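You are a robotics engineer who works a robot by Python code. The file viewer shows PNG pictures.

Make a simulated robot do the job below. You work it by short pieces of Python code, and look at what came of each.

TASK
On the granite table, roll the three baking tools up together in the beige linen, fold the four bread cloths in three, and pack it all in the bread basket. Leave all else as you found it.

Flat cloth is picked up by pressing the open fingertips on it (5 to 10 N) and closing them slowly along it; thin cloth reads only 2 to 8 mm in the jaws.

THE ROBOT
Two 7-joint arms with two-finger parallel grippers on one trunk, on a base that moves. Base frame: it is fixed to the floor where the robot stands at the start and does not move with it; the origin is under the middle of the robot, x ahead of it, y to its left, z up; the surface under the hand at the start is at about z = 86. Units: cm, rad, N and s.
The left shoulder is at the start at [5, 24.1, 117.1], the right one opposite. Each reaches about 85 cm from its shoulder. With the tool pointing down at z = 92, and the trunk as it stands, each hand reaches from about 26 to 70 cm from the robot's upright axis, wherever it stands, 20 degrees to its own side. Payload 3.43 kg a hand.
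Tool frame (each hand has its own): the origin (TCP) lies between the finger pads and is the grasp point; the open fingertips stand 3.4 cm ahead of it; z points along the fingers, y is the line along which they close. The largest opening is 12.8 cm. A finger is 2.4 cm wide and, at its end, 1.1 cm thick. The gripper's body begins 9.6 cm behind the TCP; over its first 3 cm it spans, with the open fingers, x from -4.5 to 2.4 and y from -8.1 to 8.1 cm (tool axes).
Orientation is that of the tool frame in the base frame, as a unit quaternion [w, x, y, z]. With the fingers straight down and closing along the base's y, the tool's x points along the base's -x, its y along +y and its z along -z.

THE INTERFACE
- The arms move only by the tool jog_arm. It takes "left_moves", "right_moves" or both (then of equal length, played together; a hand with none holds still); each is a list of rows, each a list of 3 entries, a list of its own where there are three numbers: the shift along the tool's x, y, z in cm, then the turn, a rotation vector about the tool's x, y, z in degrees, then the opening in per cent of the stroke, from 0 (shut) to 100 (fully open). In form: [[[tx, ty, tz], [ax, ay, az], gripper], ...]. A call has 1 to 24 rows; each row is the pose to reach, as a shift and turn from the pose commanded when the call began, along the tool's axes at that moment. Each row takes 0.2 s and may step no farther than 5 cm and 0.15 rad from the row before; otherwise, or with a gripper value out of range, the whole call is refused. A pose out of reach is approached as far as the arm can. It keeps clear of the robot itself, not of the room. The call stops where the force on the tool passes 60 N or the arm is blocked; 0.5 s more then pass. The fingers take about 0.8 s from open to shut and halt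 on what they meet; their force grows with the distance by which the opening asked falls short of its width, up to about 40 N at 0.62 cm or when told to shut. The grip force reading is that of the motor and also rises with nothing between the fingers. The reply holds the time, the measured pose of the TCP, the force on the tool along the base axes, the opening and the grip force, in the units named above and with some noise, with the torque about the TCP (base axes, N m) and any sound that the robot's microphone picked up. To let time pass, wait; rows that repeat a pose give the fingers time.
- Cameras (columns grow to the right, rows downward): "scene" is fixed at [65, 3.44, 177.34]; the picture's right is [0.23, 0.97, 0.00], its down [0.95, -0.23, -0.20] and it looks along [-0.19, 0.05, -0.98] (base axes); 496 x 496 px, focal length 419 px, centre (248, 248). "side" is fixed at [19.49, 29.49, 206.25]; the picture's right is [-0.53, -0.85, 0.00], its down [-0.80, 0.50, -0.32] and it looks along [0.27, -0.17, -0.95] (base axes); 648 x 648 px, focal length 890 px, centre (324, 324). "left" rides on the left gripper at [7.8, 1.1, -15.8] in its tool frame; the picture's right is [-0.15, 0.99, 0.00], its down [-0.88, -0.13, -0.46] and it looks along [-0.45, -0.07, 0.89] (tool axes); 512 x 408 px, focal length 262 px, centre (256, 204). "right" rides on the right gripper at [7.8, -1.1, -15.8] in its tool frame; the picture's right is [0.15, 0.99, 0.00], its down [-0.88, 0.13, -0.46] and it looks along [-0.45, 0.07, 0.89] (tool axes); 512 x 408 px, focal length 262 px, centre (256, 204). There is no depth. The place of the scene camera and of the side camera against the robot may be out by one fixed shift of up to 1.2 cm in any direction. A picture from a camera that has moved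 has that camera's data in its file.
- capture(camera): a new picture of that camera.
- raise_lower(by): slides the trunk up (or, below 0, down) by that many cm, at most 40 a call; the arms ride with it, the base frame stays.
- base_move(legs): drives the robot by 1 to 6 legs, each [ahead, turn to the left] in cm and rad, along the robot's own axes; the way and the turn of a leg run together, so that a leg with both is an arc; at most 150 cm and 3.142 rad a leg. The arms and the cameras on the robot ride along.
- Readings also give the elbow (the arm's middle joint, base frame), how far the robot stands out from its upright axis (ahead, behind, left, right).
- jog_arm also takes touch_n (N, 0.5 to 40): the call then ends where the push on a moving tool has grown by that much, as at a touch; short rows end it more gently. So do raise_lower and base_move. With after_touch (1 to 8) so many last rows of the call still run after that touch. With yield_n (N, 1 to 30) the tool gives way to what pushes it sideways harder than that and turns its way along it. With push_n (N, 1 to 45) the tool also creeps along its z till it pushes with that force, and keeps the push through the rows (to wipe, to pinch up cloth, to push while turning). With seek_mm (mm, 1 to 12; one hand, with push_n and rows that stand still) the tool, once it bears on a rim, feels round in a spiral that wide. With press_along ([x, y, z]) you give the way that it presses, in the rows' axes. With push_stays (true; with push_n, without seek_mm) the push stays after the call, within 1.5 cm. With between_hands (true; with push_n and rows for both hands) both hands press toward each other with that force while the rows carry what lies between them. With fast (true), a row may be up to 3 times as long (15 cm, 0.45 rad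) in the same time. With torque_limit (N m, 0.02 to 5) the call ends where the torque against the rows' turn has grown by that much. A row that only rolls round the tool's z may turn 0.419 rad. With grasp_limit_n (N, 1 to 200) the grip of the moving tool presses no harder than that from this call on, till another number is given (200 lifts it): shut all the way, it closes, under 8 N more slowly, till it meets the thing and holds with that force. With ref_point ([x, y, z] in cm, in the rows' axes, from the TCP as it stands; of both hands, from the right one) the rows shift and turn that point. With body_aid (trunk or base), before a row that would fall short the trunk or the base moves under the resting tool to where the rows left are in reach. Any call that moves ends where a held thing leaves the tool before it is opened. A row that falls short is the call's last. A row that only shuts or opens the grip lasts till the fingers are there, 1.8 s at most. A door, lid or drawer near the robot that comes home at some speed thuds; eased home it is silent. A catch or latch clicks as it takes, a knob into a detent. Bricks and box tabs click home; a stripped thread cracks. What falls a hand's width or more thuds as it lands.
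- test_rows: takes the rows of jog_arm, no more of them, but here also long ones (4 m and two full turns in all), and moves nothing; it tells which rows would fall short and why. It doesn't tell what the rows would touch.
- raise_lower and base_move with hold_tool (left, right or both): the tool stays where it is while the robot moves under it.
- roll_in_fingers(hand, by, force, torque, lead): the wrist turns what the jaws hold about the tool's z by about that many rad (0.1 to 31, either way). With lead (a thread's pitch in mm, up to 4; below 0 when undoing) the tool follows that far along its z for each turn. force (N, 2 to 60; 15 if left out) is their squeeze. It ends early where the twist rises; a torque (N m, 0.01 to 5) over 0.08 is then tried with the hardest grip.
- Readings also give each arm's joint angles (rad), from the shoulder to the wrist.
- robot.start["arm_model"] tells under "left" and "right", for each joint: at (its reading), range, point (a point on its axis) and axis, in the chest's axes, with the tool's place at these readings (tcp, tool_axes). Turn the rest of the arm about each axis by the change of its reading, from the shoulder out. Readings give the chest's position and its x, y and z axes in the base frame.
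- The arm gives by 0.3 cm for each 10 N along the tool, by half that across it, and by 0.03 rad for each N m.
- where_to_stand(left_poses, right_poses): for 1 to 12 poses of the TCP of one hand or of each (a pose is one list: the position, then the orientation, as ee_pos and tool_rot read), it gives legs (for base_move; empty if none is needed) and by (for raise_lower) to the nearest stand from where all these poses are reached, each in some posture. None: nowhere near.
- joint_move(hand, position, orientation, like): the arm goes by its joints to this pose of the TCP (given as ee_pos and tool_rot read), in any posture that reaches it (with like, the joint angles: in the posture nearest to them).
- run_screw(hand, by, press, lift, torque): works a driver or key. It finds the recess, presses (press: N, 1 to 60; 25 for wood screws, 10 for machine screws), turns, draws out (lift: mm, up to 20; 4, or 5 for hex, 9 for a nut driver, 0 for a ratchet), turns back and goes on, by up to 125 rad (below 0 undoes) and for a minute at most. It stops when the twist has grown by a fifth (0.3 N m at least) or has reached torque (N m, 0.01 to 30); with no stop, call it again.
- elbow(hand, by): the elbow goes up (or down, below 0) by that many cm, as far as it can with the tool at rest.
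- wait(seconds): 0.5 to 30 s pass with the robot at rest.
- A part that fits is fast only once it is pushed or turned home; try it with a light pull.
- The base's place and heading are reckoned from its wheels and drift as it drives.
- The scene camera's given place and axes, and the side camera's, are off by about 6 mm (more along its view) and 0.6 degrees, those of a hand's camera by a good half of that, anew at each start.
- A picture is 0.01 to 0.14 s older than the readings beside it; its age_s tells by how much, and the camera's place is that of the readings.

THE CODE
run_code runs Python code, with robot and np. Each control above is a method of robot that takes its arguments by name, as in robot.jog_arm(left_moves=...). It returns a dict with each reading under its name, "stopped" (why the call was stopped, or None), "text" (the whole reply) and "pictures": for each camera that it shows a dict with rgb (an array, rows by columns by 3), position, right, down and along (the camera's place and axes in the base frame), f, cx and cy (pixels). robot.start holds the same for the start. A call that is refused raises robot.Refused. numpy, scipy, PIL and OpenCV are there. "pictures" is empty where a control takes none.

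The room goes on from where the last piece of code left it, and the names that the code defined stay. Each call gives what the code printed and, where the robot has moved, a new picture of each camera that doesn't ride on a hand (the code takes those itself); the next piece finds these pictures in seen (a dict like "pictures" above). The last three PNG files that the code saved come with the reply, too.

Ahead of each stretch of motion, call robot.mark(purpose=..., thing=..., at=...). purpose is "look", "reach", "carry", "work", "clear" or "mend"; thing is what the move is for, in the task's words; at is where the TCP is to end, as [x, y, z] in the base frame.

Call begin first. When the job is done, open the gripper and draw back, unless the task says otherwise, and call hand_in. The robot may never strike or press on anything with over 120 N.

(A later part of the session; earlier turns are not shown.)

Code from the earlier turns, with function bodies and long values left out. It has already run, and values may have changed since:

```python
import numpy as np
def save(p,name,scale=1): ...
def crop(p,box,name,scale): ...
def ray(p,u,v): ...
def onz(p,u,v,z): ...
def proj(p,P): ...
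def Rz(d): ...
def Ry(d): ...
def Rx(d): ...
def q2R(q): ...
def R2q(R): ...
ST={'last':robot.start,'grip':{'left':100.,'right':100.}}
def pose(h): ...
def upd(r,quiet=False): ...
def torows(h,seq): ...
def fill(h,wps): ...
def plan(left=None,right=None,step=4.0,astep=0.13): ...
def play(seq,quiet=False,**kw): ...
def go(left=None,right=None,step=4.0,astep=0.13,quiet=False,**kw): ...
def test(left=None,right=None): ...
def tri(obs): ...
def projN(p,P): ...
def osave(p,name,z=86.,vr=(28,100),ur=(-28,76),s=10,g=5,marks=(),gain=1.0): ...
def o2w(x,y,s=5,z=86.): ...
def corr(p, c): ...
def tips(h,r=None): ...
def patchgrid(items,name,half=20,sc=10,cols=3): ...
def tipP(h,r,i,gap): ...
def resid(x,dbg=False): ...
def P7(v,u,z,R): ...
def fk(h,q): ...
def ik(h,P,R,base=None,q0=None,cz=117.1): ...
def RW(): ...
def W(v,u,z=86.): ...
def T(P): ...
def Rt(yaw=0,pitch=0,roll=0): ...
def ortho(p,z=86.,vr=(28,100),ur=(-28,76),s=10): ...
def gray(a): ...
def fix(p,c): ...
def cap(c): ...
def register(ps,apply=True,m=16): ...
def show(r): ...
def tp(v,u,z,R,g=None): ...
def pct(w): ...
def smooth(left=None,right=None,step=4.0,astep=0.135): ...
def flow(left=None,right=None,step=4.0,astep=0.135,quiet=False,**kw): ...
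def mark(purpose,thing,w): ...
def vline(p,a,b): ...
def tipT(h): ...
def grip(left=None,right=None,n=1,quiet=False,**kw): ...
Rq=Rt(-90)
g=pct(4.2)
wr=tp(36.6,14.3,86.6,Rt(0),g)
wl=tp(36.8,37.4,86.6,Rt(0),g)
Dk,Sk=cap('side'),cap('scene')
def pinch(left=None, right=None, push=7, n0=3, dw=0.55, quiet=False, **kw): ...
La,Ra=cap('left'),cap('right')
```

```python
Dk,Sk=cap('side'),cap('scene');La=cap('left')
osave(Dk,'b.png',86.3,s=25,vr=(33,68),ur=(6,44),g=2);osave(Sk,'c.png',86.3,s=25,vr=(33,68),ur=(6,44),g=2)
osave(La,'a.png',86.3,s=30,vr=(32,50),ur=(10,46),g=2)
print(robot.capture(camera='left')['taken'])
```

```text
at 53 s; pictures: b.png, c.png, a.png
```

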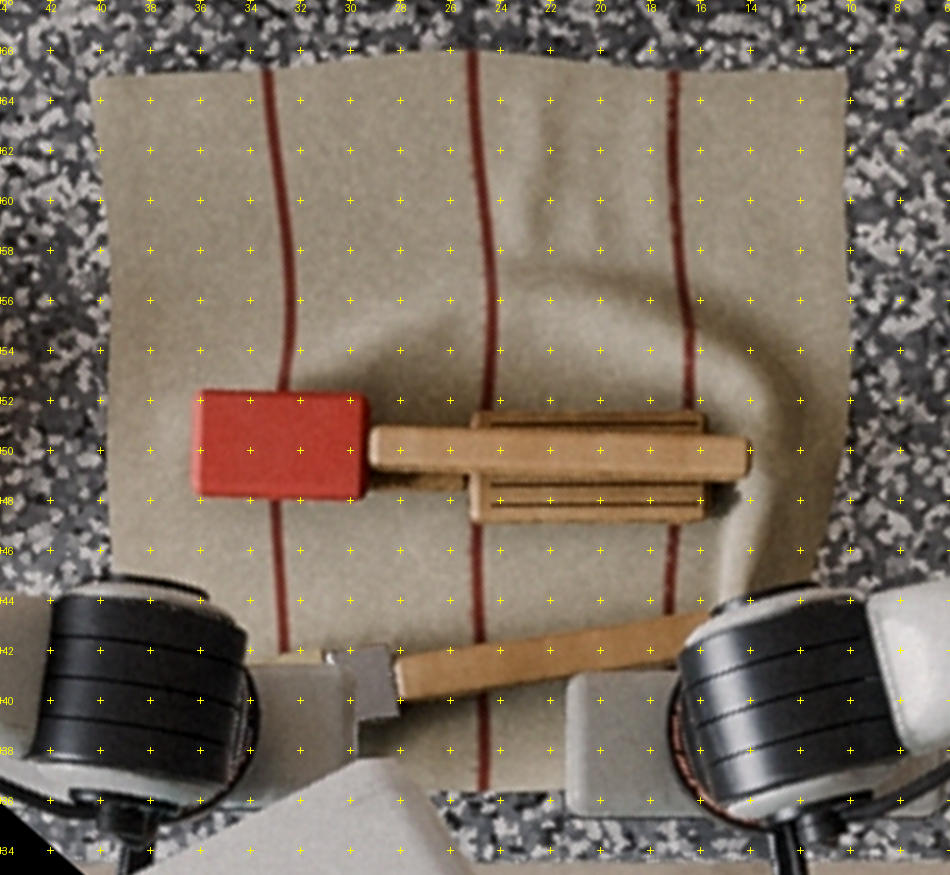

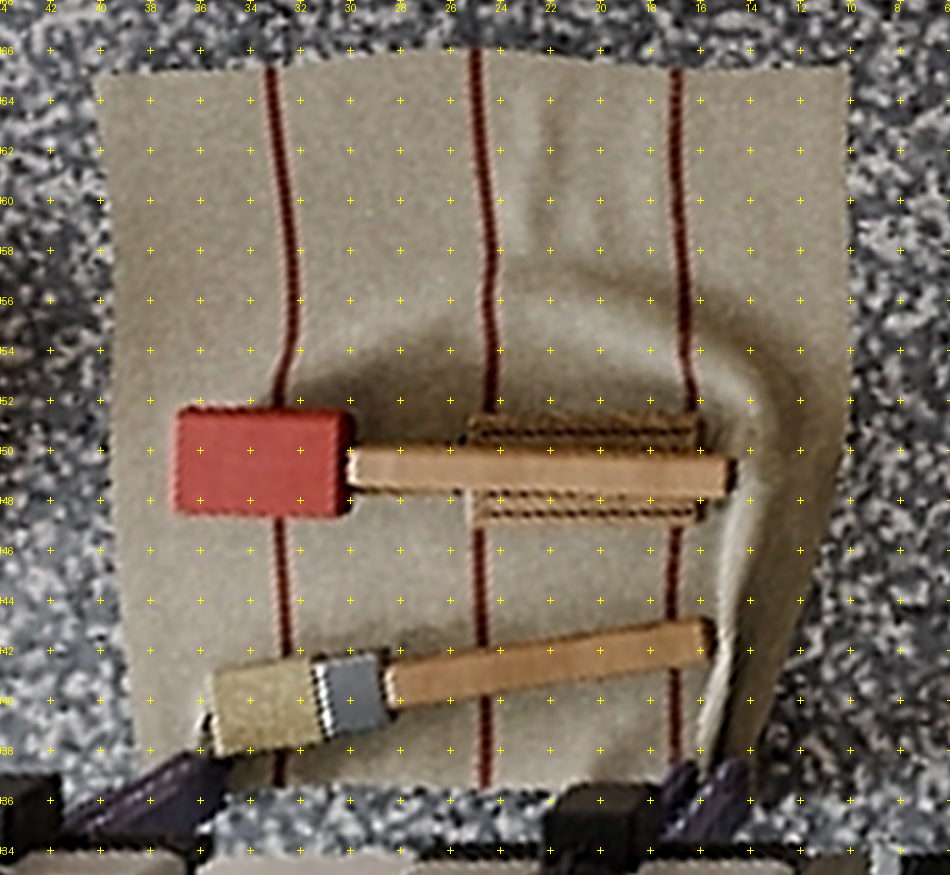

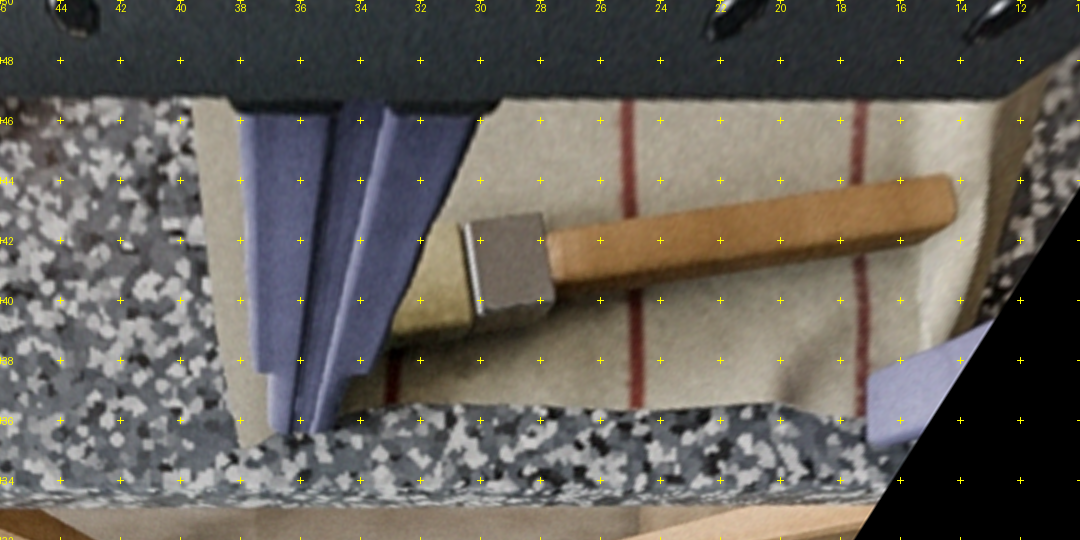

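```python
wr=tp(37.2,15.6,89,Rt(0,-3),0); wl=tp(37.4,35.9,89,Rt(0,-3),0); mark('work','beige linen',wr)
flow(right=[wr],left=[wl],step=1.2)
La,Ra=cap('left'),cap('right'); save(La,'left.png',2); save(Ra,'right.png',2)
```

```text
t=54.5 stopped=None chest=[  8.5  23.4 117.1]
 left: vuz=[37.56 35.86 92.22] tip=[37.36 35.84 88.83] z=[-0.06 -0.01 -1.  ] y=[ 0.    1.   -0.01] F=[ 0.  -1.7 -1.4] w=0.0 gf=31.4 j=[1.62, 0.7, -1.68, 2.33, -1.53, 1.48, -1.52] el=[ 39.  66. 118.]
 right: vuz=[37.42 15.7  92.16] tip=[37.21 15.69 88.77] z=[-0.06 -0.   -1.  ] y=[-0.  1. -0.] F=[ 2.8 -2.3  0.1] w=0.72 gf=21.5 j=[1.72, 0.49, -1.76, 2.24, -1.48, 1.39, -1.43] el=[ 41. -14. 121.]
  >> left joints allow a turn about the tool's z of: [1.396, -4.538] | right joints allow a turn about the tool's z of: [5.236, -1.571]
at 55 s; pictures: scene, side, left.png, right.png
```

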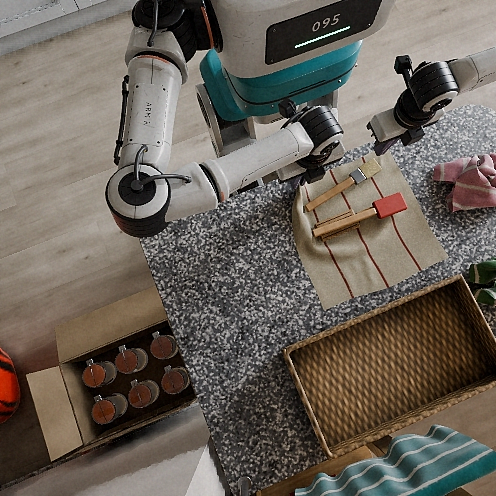

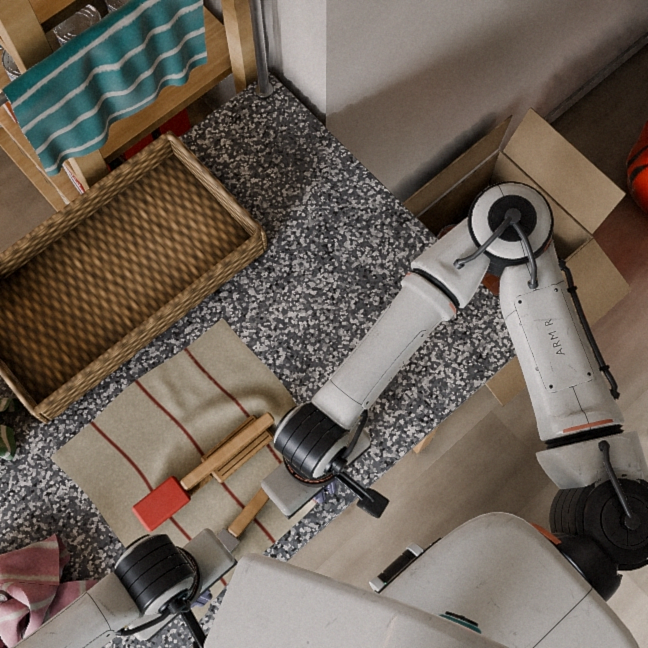

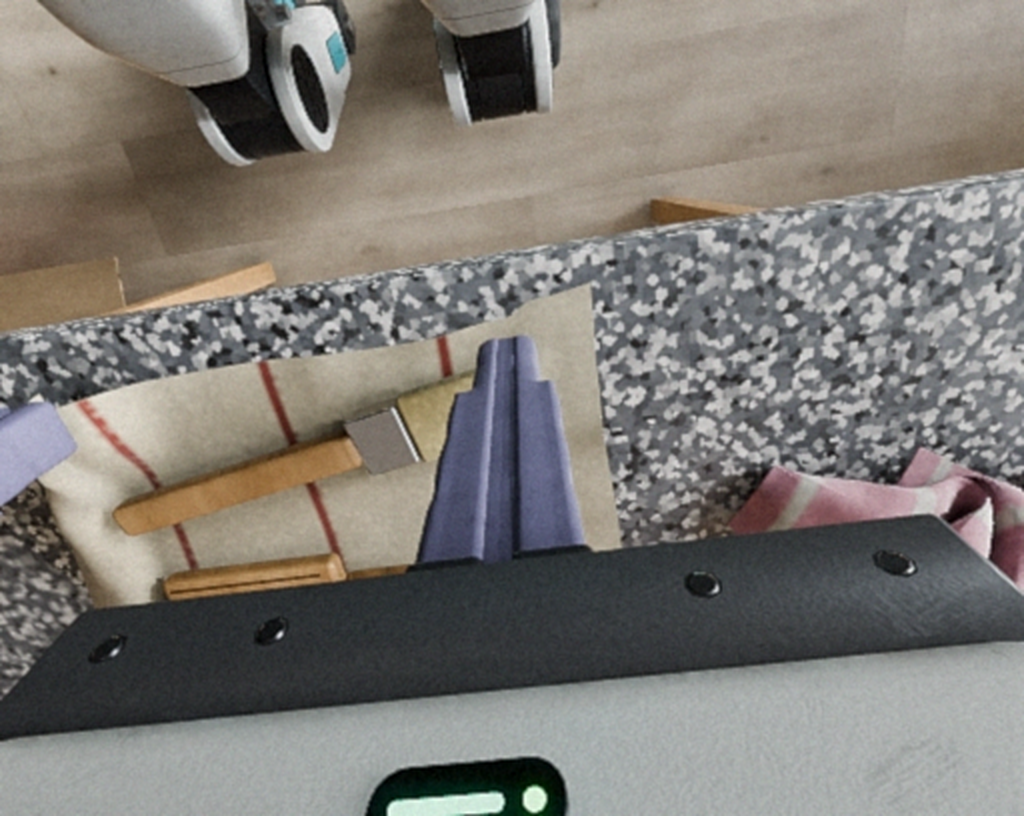

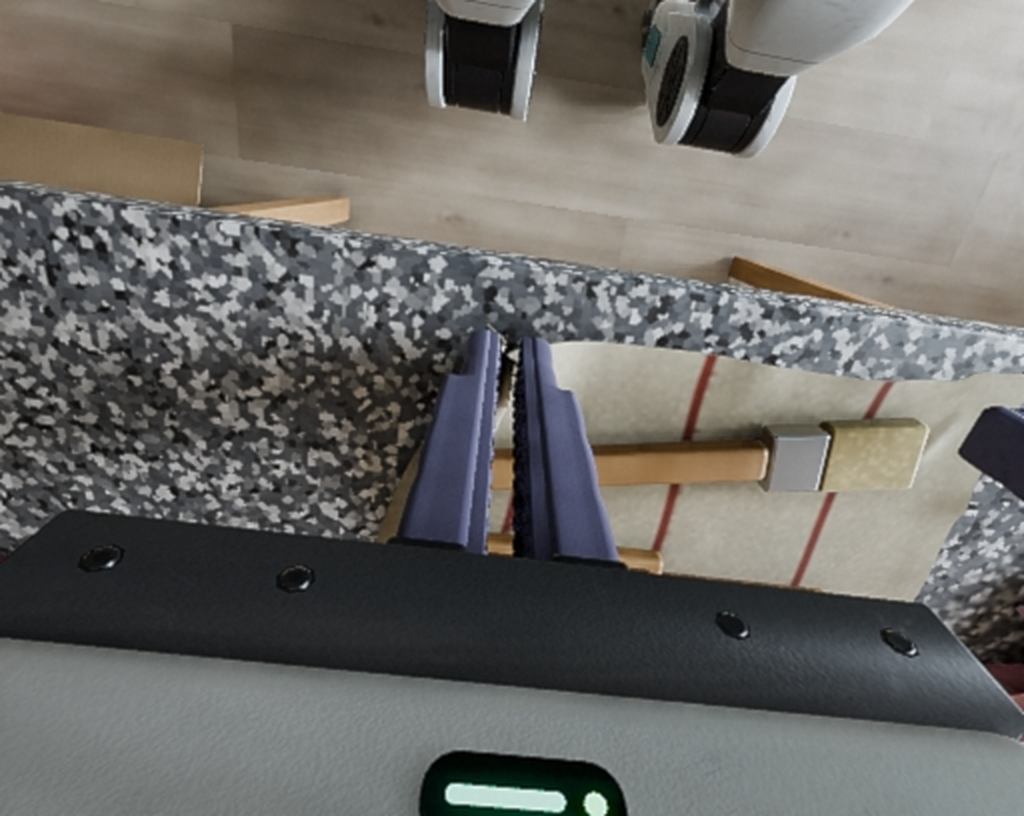

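```python
osave(La,'a.png',86.3,s=35,vr=(32,48),ur=(24,46),g=1)
osave(Ra,'b.png',86.3,s=35,vr=(32,48),ur=(24,46),g=1)
```

```text
at 55 s; pictures: a.png, b.png
```

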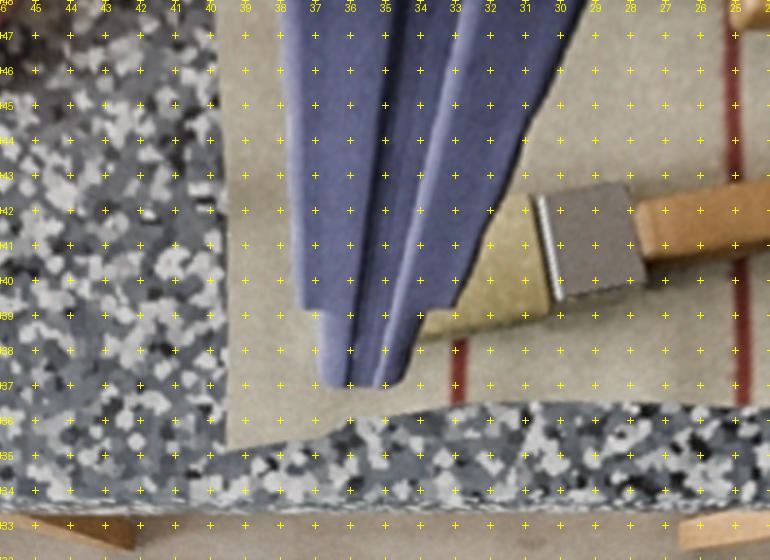

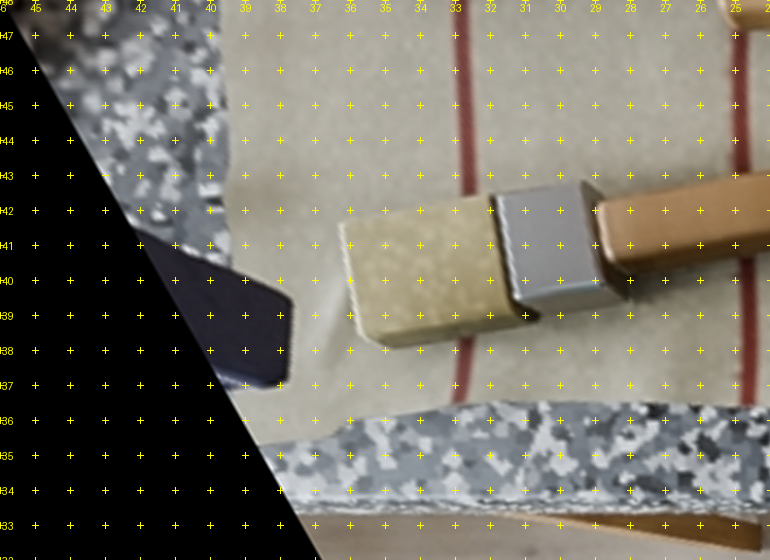

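```python
show(ST['last'])
g=pct(5.3); w=tp(36.55,37.6,86.5,Rt(0),g); mark('mend','beige linen',w)
play({'left':[tp(37.1,36.6,88.8,Rt(0,-1.5),g*.6),tp(36.7,37.4,88.3,Rt(0),g),tp(36.55,37.6,87.3,Rt(0),g),w]},quiet=True)
pinch(left=(0,-1.3),push=9)
La,Ra=cap('left'),cap('right'); save(La,'left.png',2); save(Ra,'right.png',2)
```

```text
t=54.5 stopped=None chest=[  8.5  23.4 117.1]
 left: vuz=[37.56 35.86 92.22] tip=[37.36 35.84 88.83] z=[-0.06 -0.01 -1.  ] y=[ 0.    1.   -0.01] F=[ 0.  -1.7 -1.4] w=0.0 gf=31.4 j=[1.62, 0.7, -1.68, 2.33, -1.53, 1.48, -1.52] el=[ 39.  66. 118.]
 right: vuz=[37.42 15.7  92.16] tip=[37.21 15.69 88.77] z=[-0.06 -0.   -1.  ] y=[-0.  1. -0.] F=[ 2.8 -2.3  0.1] w=0.72 gf=21.5 j=[1.72, 0.49, -1.76, 2.24, -1.48, 1.39, -1.43] el=[ 41. -14. 121.]
  >> left joints allow a turn about the tool's z of: [1.396, -4.538] | right joints allow a turn about the tool's z of: [5.236, -1.571]
t=58.9 stopped=None chest=[  8.4  23.4 117.1]
 left: vuz=[36.56 36.31 89.51] tip=[36.59 36.32 86.11] z=[ 0.01  0.   -1.  ] y=[0. 1. 0.] F=[-0.5  2.9 11.4] w=0.61 gf=25.8 j=[1.57, 0.7, -1.74, 2.4, -1.71, 1.46, -1.44] el=[ 38.  66. 117.]
 right: vuz=[37.37 15.69 92.14] tip=[37.16 15.69 88.75] z=[-0.06 -0.   -1.  ] y=[-0.  1. -0.] F=[ 2.7 -2.4 -0.1] w=0.72 gf=21.7 j=[1.72, 0.49, -1.76, 2.24, -1.48, 1.39, -1.43] el=[ 41. -14. 121.]
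  >> left joints allow a turn about the tool's z of: [1.571, -4.538]
at 59 s; pictures: scene, side, left.png, right.png
```

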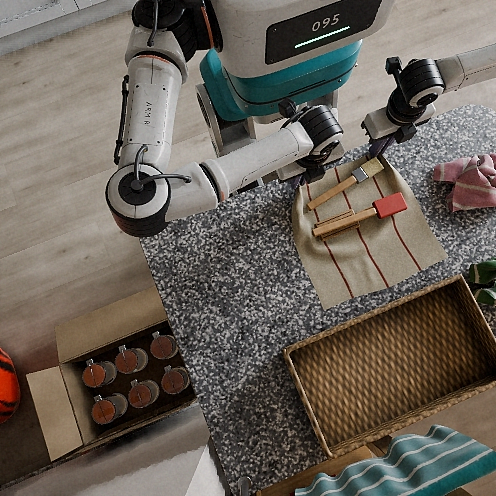

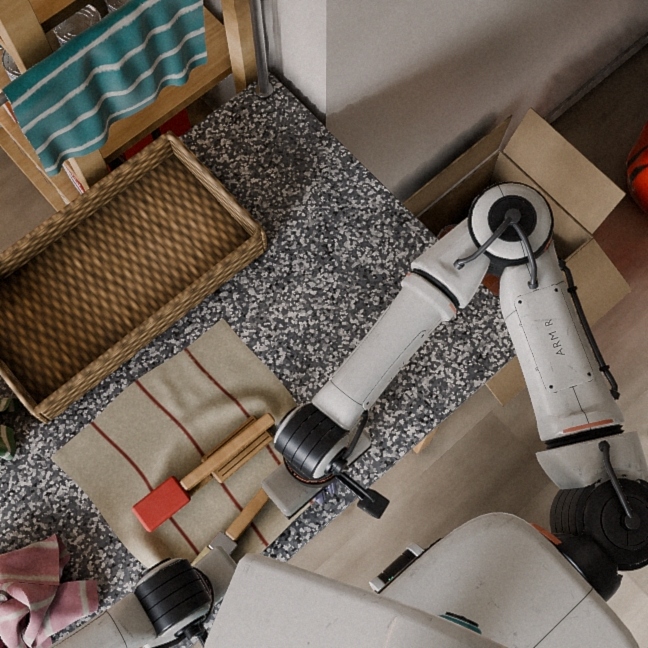

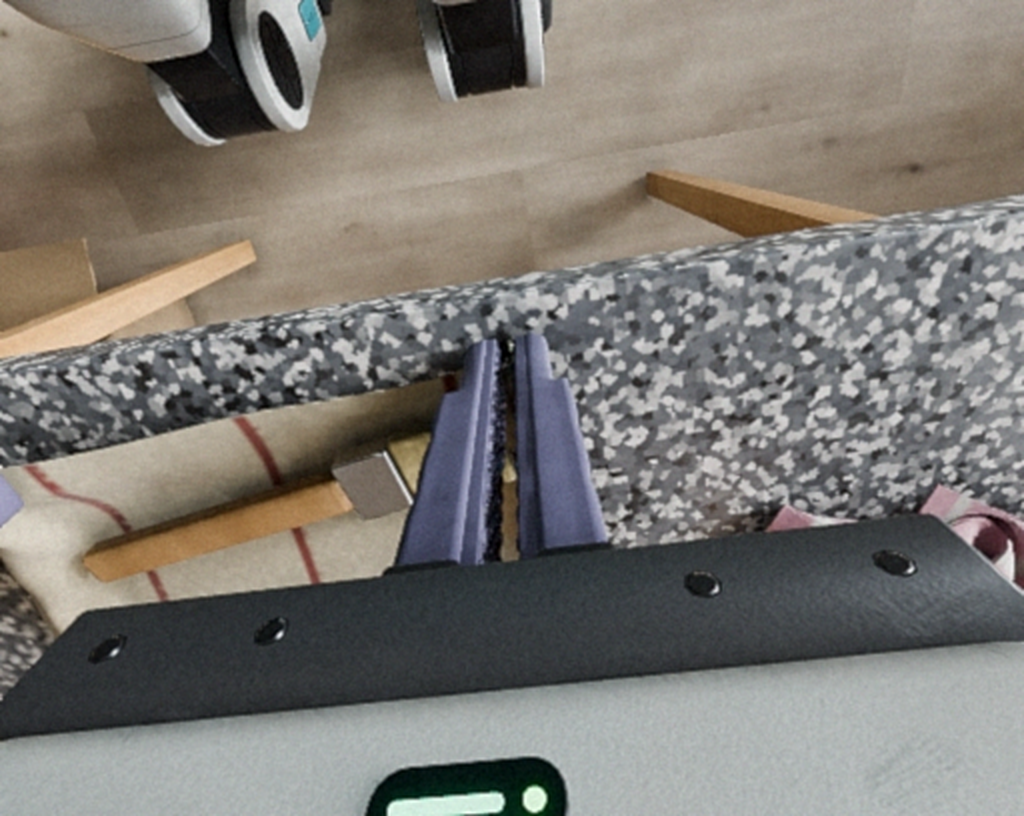

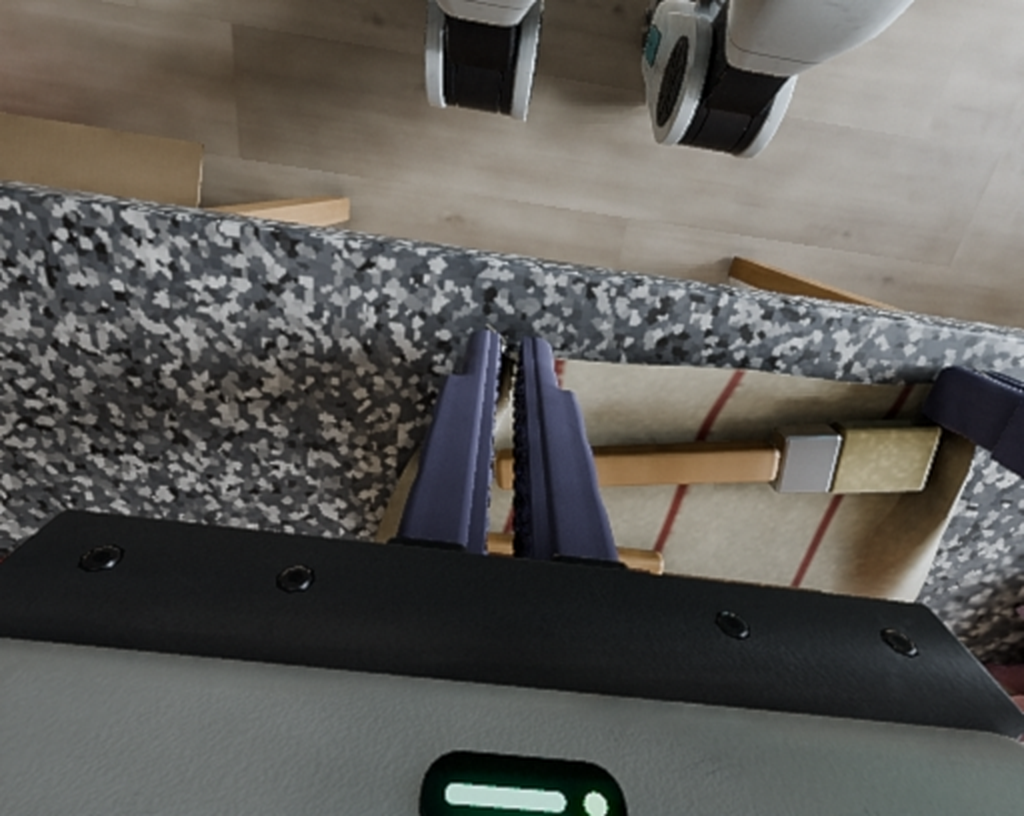

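```python
def both(path,ur,ul,g=0,**kw):
    # path: (v,z,pitch) ; ur/ul number or list
    ur=ur if isinstance(ur,(list,tuple)) else [ur]*len(path); ul=ul if isinstance(ul,(list,tuple)) else [ul]*len(path)
    return flow(right=[tp(v,u,z,Rt(0,p),g) for (v,z,p),u in zip(path,ur)],left=[tp(v,u,z,Rt(0,p),g) for (v,z,p),u in zip(path,ul)],**kw)
mark('work','beige linen',tp(46,15.7,95,Rt(0,-22)))
both([(37.3,89.3,-3),(38.8,92,-6),(42,94.4,-13),(46,95.1,-22)],15.7,35.8,step=1.5)
La,Ra=cap('left'),cap('right'); save(La,'left.png',2); save(Ra,'right.png',2)
crop(cap('scene'),(250,120,470,330),'a.png',5)
```

```text
t=61.6 stopped=None chest=[  8.5  23.4 117.1]
 left: vuz=[47.27 35.81 97.86] tip=[45.98 35.8  94.72] z=[-0.38 -0.   -0.92] y=[ 0.  1. -0.] F=[-2.   0.8  0.5] w=0.61 gf=26.3 j=[1.64, 0.55, -1.58, 1.65, -1.16, 1.76, -2.0] el=[ 41.  62. 119.]
 right: vuz=[47.34 15.69 98.25] tip=[46.07 15.69 95.1 ] z=[-0.37 -0.   -0.93] y=[ 0.  1. -0.] F=[-0.  -0.1 -0.7] w=0.72 gf=22.2 j=[1.71, 0.4, -1.66, 1.57, -1.09, 1.69, -1.96] el=[ 42. -11. 121.]
  >> left joints allow a turn about the tool's z of: [1.047, -5.411] | right joints allow a turn about the tool's z of: [5.411, -1.047]
at 62 s; pictures: scene, side, left.png, right.png, a.png
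```

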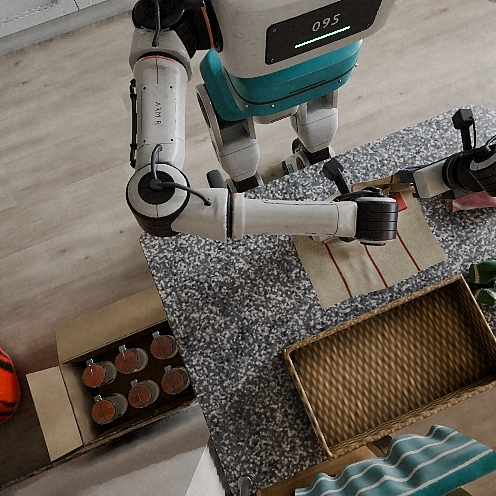

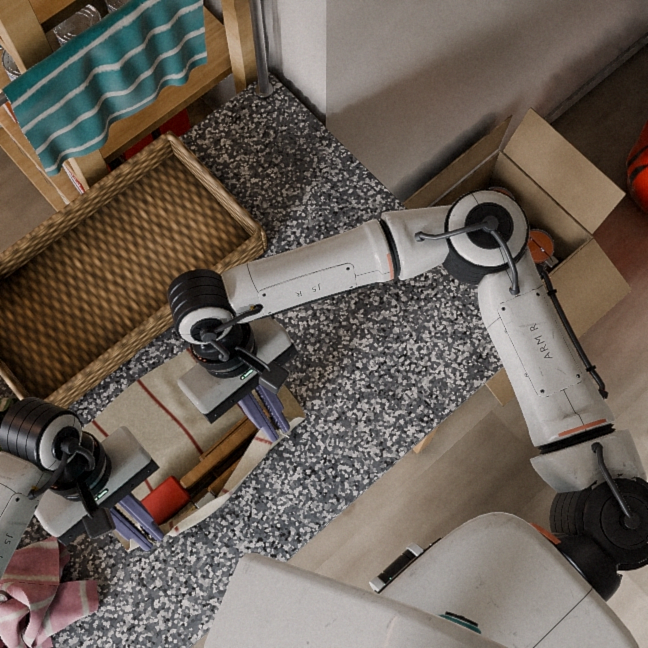

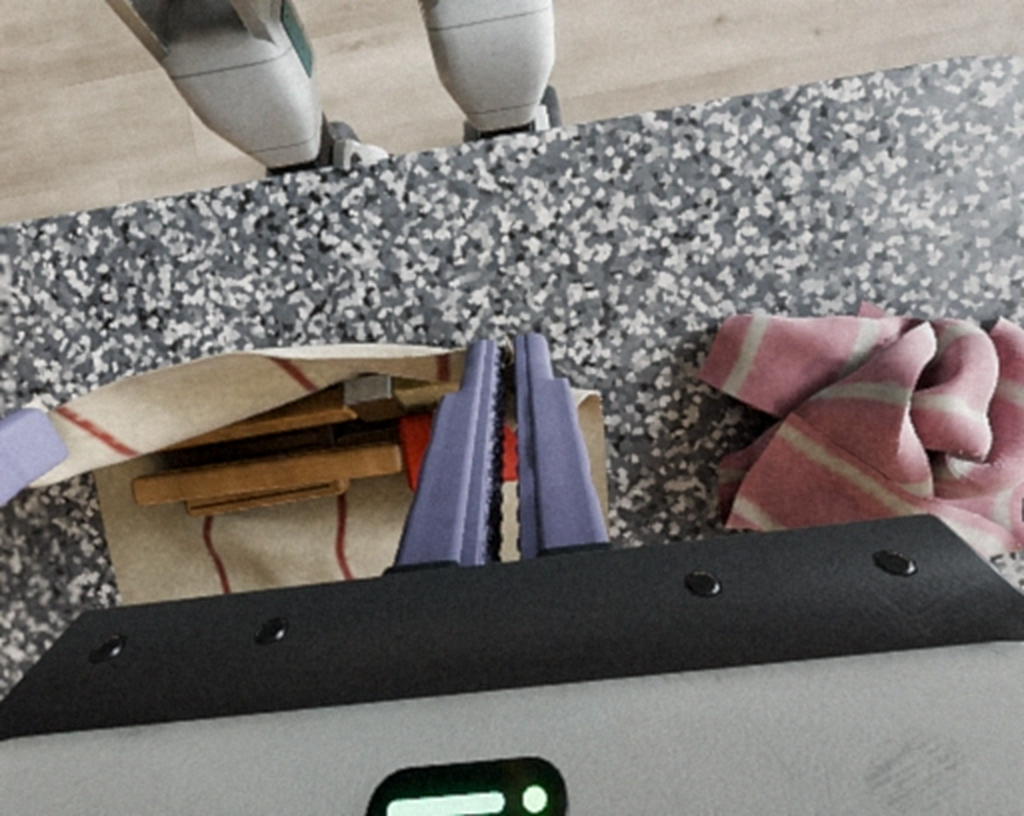

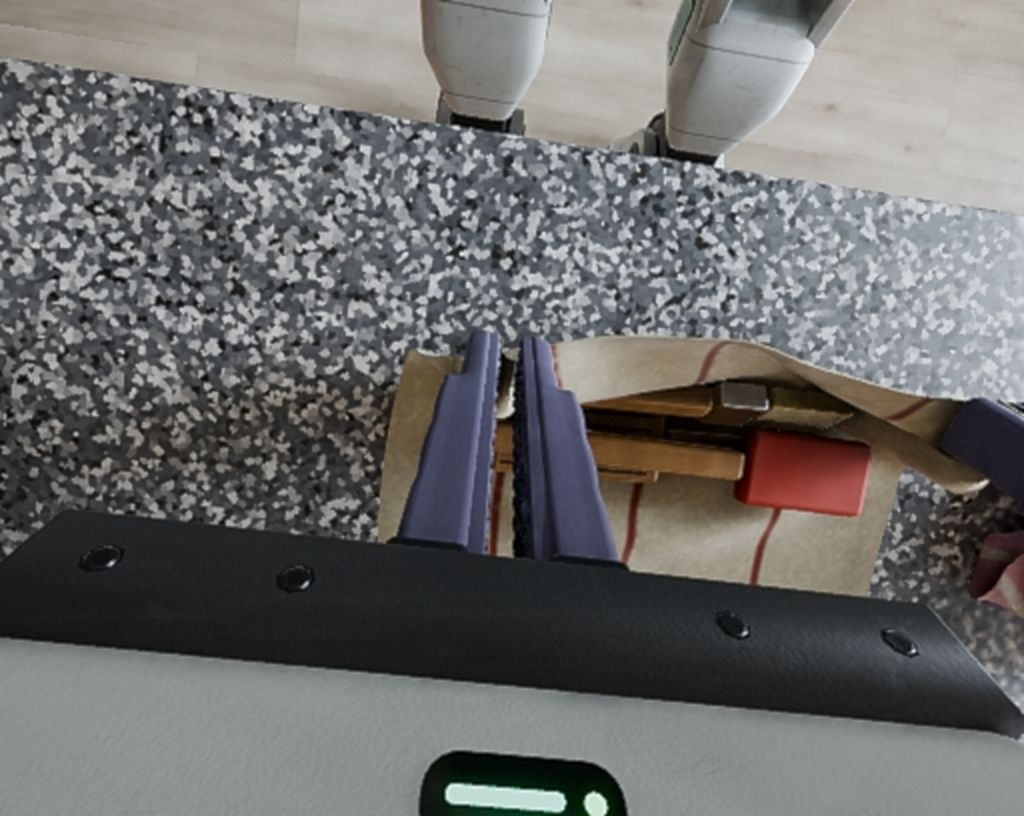

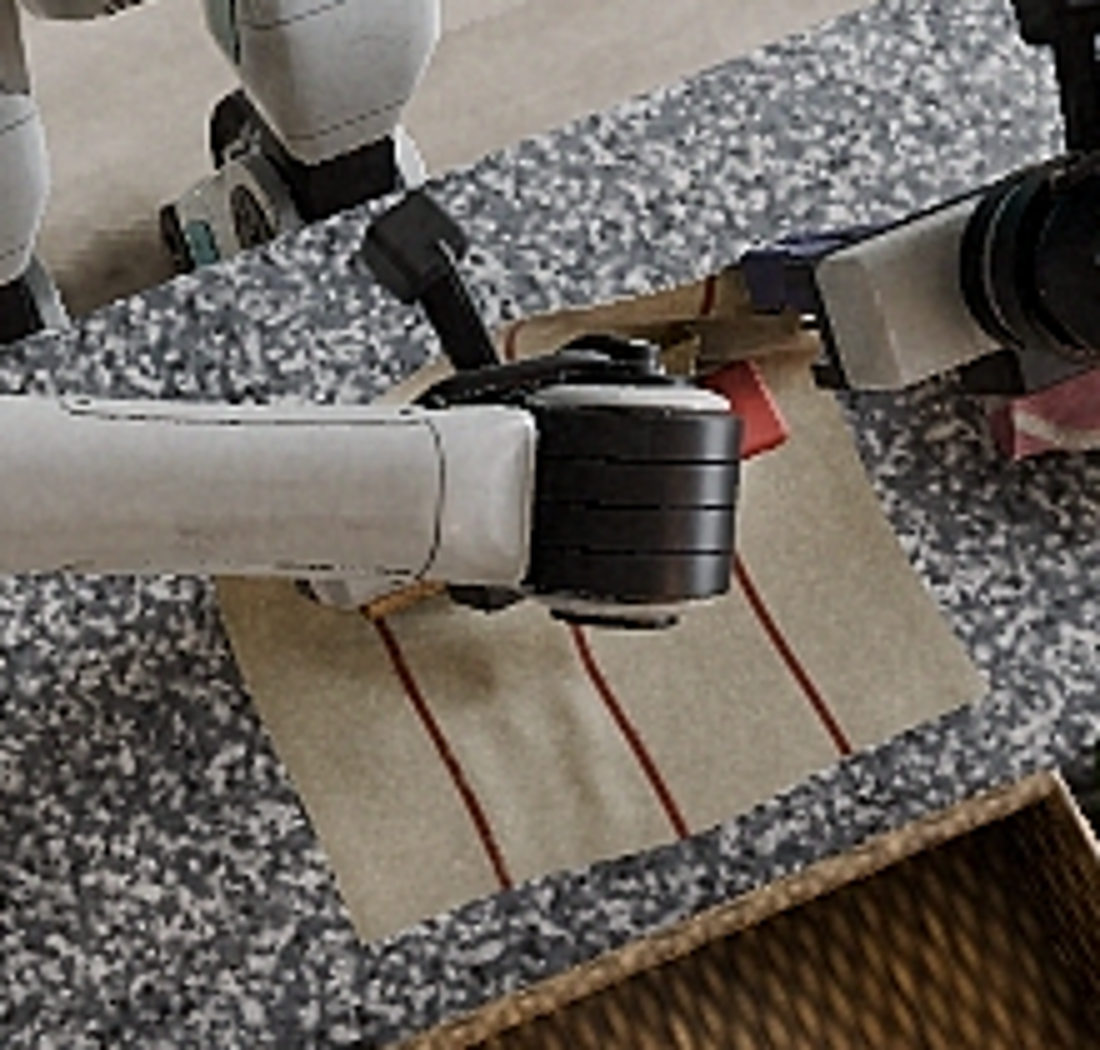

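```python
pth=[(49.5,93.8,-28),(52,91.8,-33)]
test(right=[tp(v,15.2,z,Rt(0,p)) for v,z,p in pth+[(54,89.5,-36)]],left=[tp(v,36.5,z,Rt(0,p)) for v,z,p in pth+[(54,89.5,-36)]])
mark('work','beige linen',tp(52,15.2,91.8,Rt(0,-33)))
both(pth,[15.3,15.2],[36.3,36.5],step=1.3)
La,Ra=cap('left'),cap('right'); save(La,'left.png',2); save(Ra,'right.png',2)
Dk=cap('side');osave(Dk,'b.png',89,s=25,vr=(38,68),ur=(6,44),g=2)
```

```text
every row is in reach
t=63.5 stopped=None chest=[  8.5  23.4 117. ]
 left: vuz=[53.88 36.54 94.56] tip=[52.02 36.54 91.71] z=[-0.54 -0.   -0.84] y=[-0.  1. -0.] F=[ 0.7 -1.7  3.8] w=0.61 gf=26.4 j=[1.59, 0.33, -1.71, 1.08, -1.09, 1.88, -2.35] el=[ 44.  55. 117.]
 right: vuz=[53.74 15.14 94.67] tip=[51.89 15.15 91.81] z=[-0.54  0.   -0.84] y=[-0.  1.  0.] F=[0.  0.  0.2] w=0.72 gf=21.8 j=[1.58, 0.19, -1.7, 1.0, -1.07, 1.87, -2.31] el=[ 44.  -5. 117.]
  >> left joints allow a turn about the tool's z of: [0.698, -5.585] | right joints allow a turn about the tool's z of: [5.585, -0.698]
at 64 s; pictures: scene, side, left.png, right.png, b.png
```

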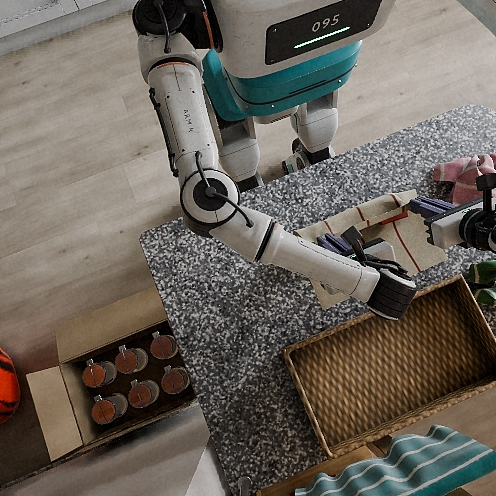

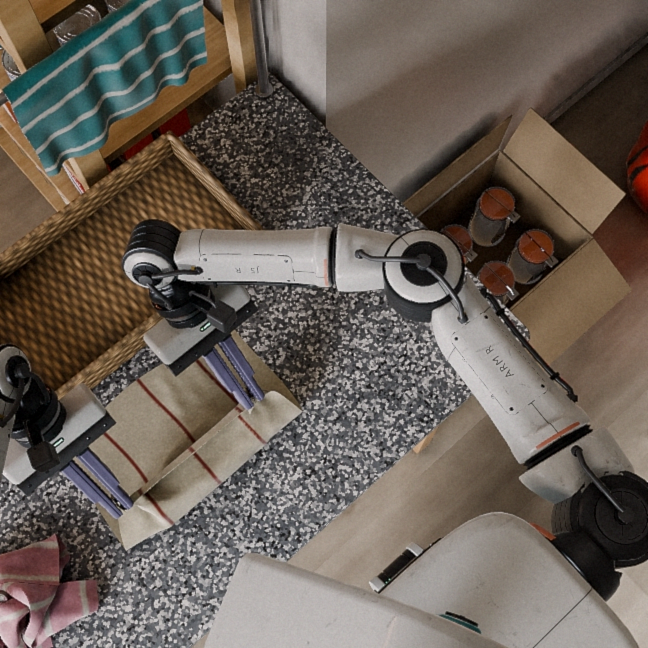

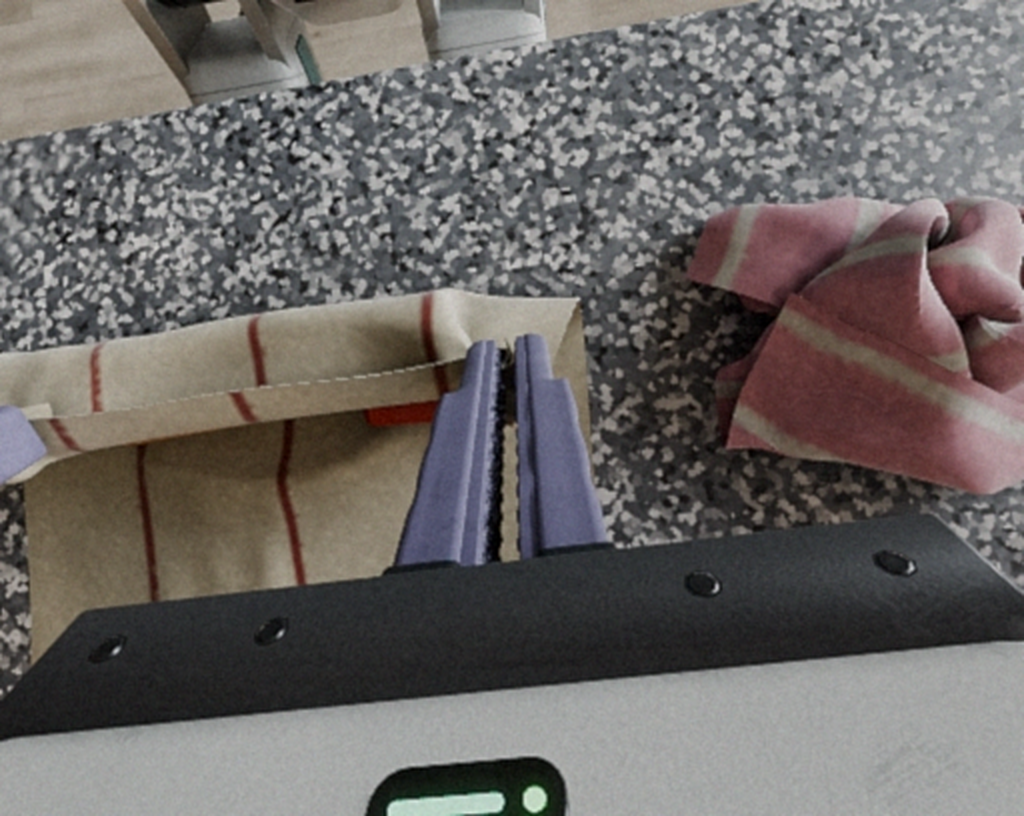

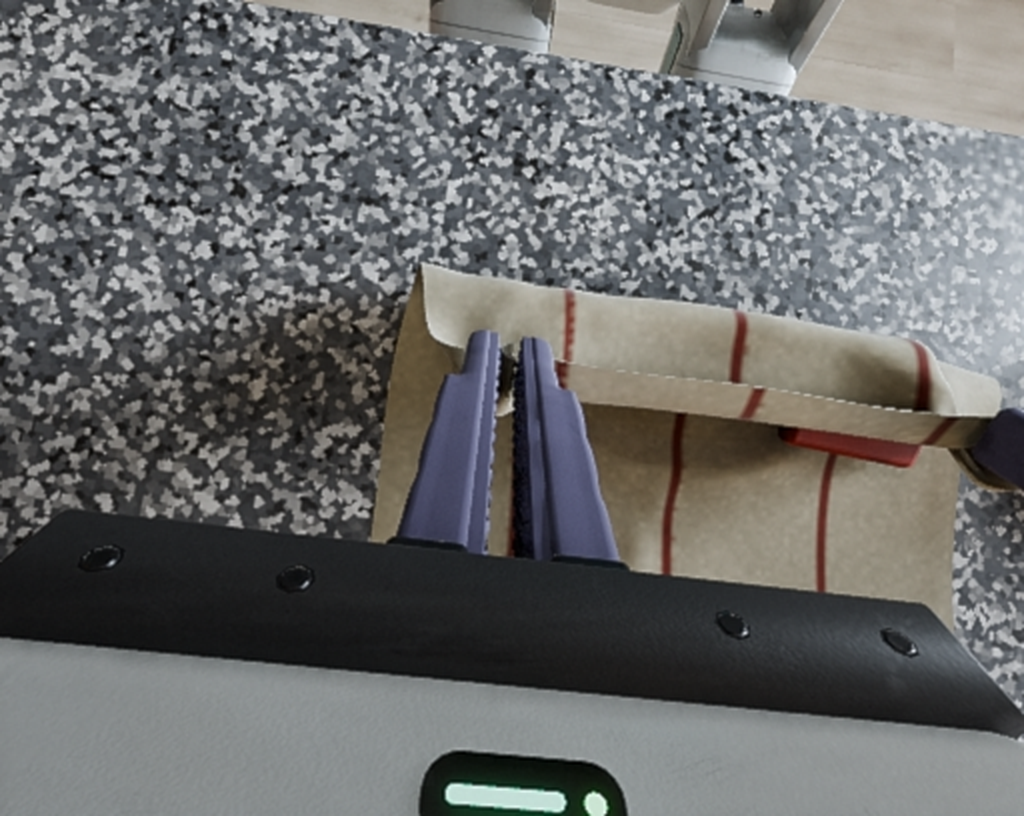

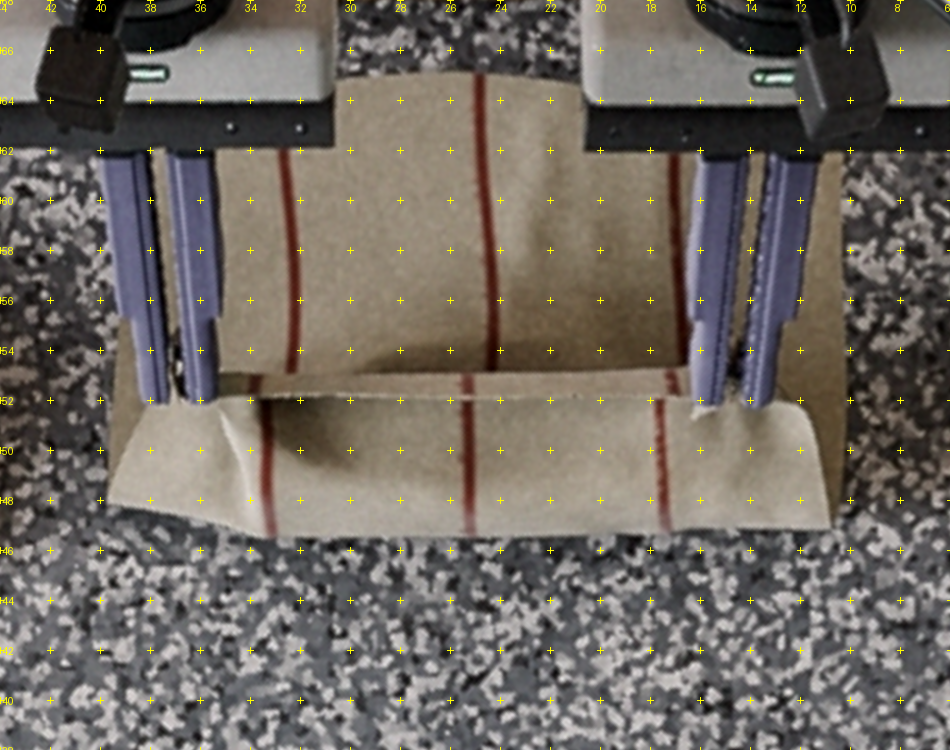

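```python
mark('work','beige linen',tp(54.4,15.2,88.2,Rt(0,-36)))
both([(53.6,90.2,-35),(54.4,88.2,-36)],15.1,36.7,step=1.0)
La,Ra=cap('left'),cap('right'); save(La,'left.png',2); save(Ra,'right.png',2)
Dk=cap('side');osave(Dk,'b.png',89,s=25,vr=(38,68),ur=(6,44),g=2)
```

```text
t=64.9 stopped=None chest=[  8.4  23.4 117. ]
 left: vuz=[56.44 36.67 91.33] tip=[54.44 36.66 88.58] z=[-0.59 -0.   -0.81] y=[-0.  1. -0.] F=[-1.2 -3.3 12. ] w=0.49 gf=21.5 j=[1.52, 0.18, -1.73, 0.76, -1.13, 1.94, -2.53] el=[ 44.  51. 115.]
 right: vuz=[56.39 15.16 90.98] tip=[54.38 15.17 88.24] z=[-0.59  0.   -0.81] y=[0.01 1.   0.  ] F=[ 0.8  2.8 -0.1] w=0.75 gf=22.1 j=[1.5, 0.01, -1.73, 0.59, -1.12, 1.95, -2.52] el=[ 44.   1. 114.]
  >> left joints allow a turn about the tool's z of: [0.349, -5.76] | right joints allow a turn about the tool's z of: [5.585, -0.524]
at 65 s; pictures: scene, side, left.png, right.png, b.png
```

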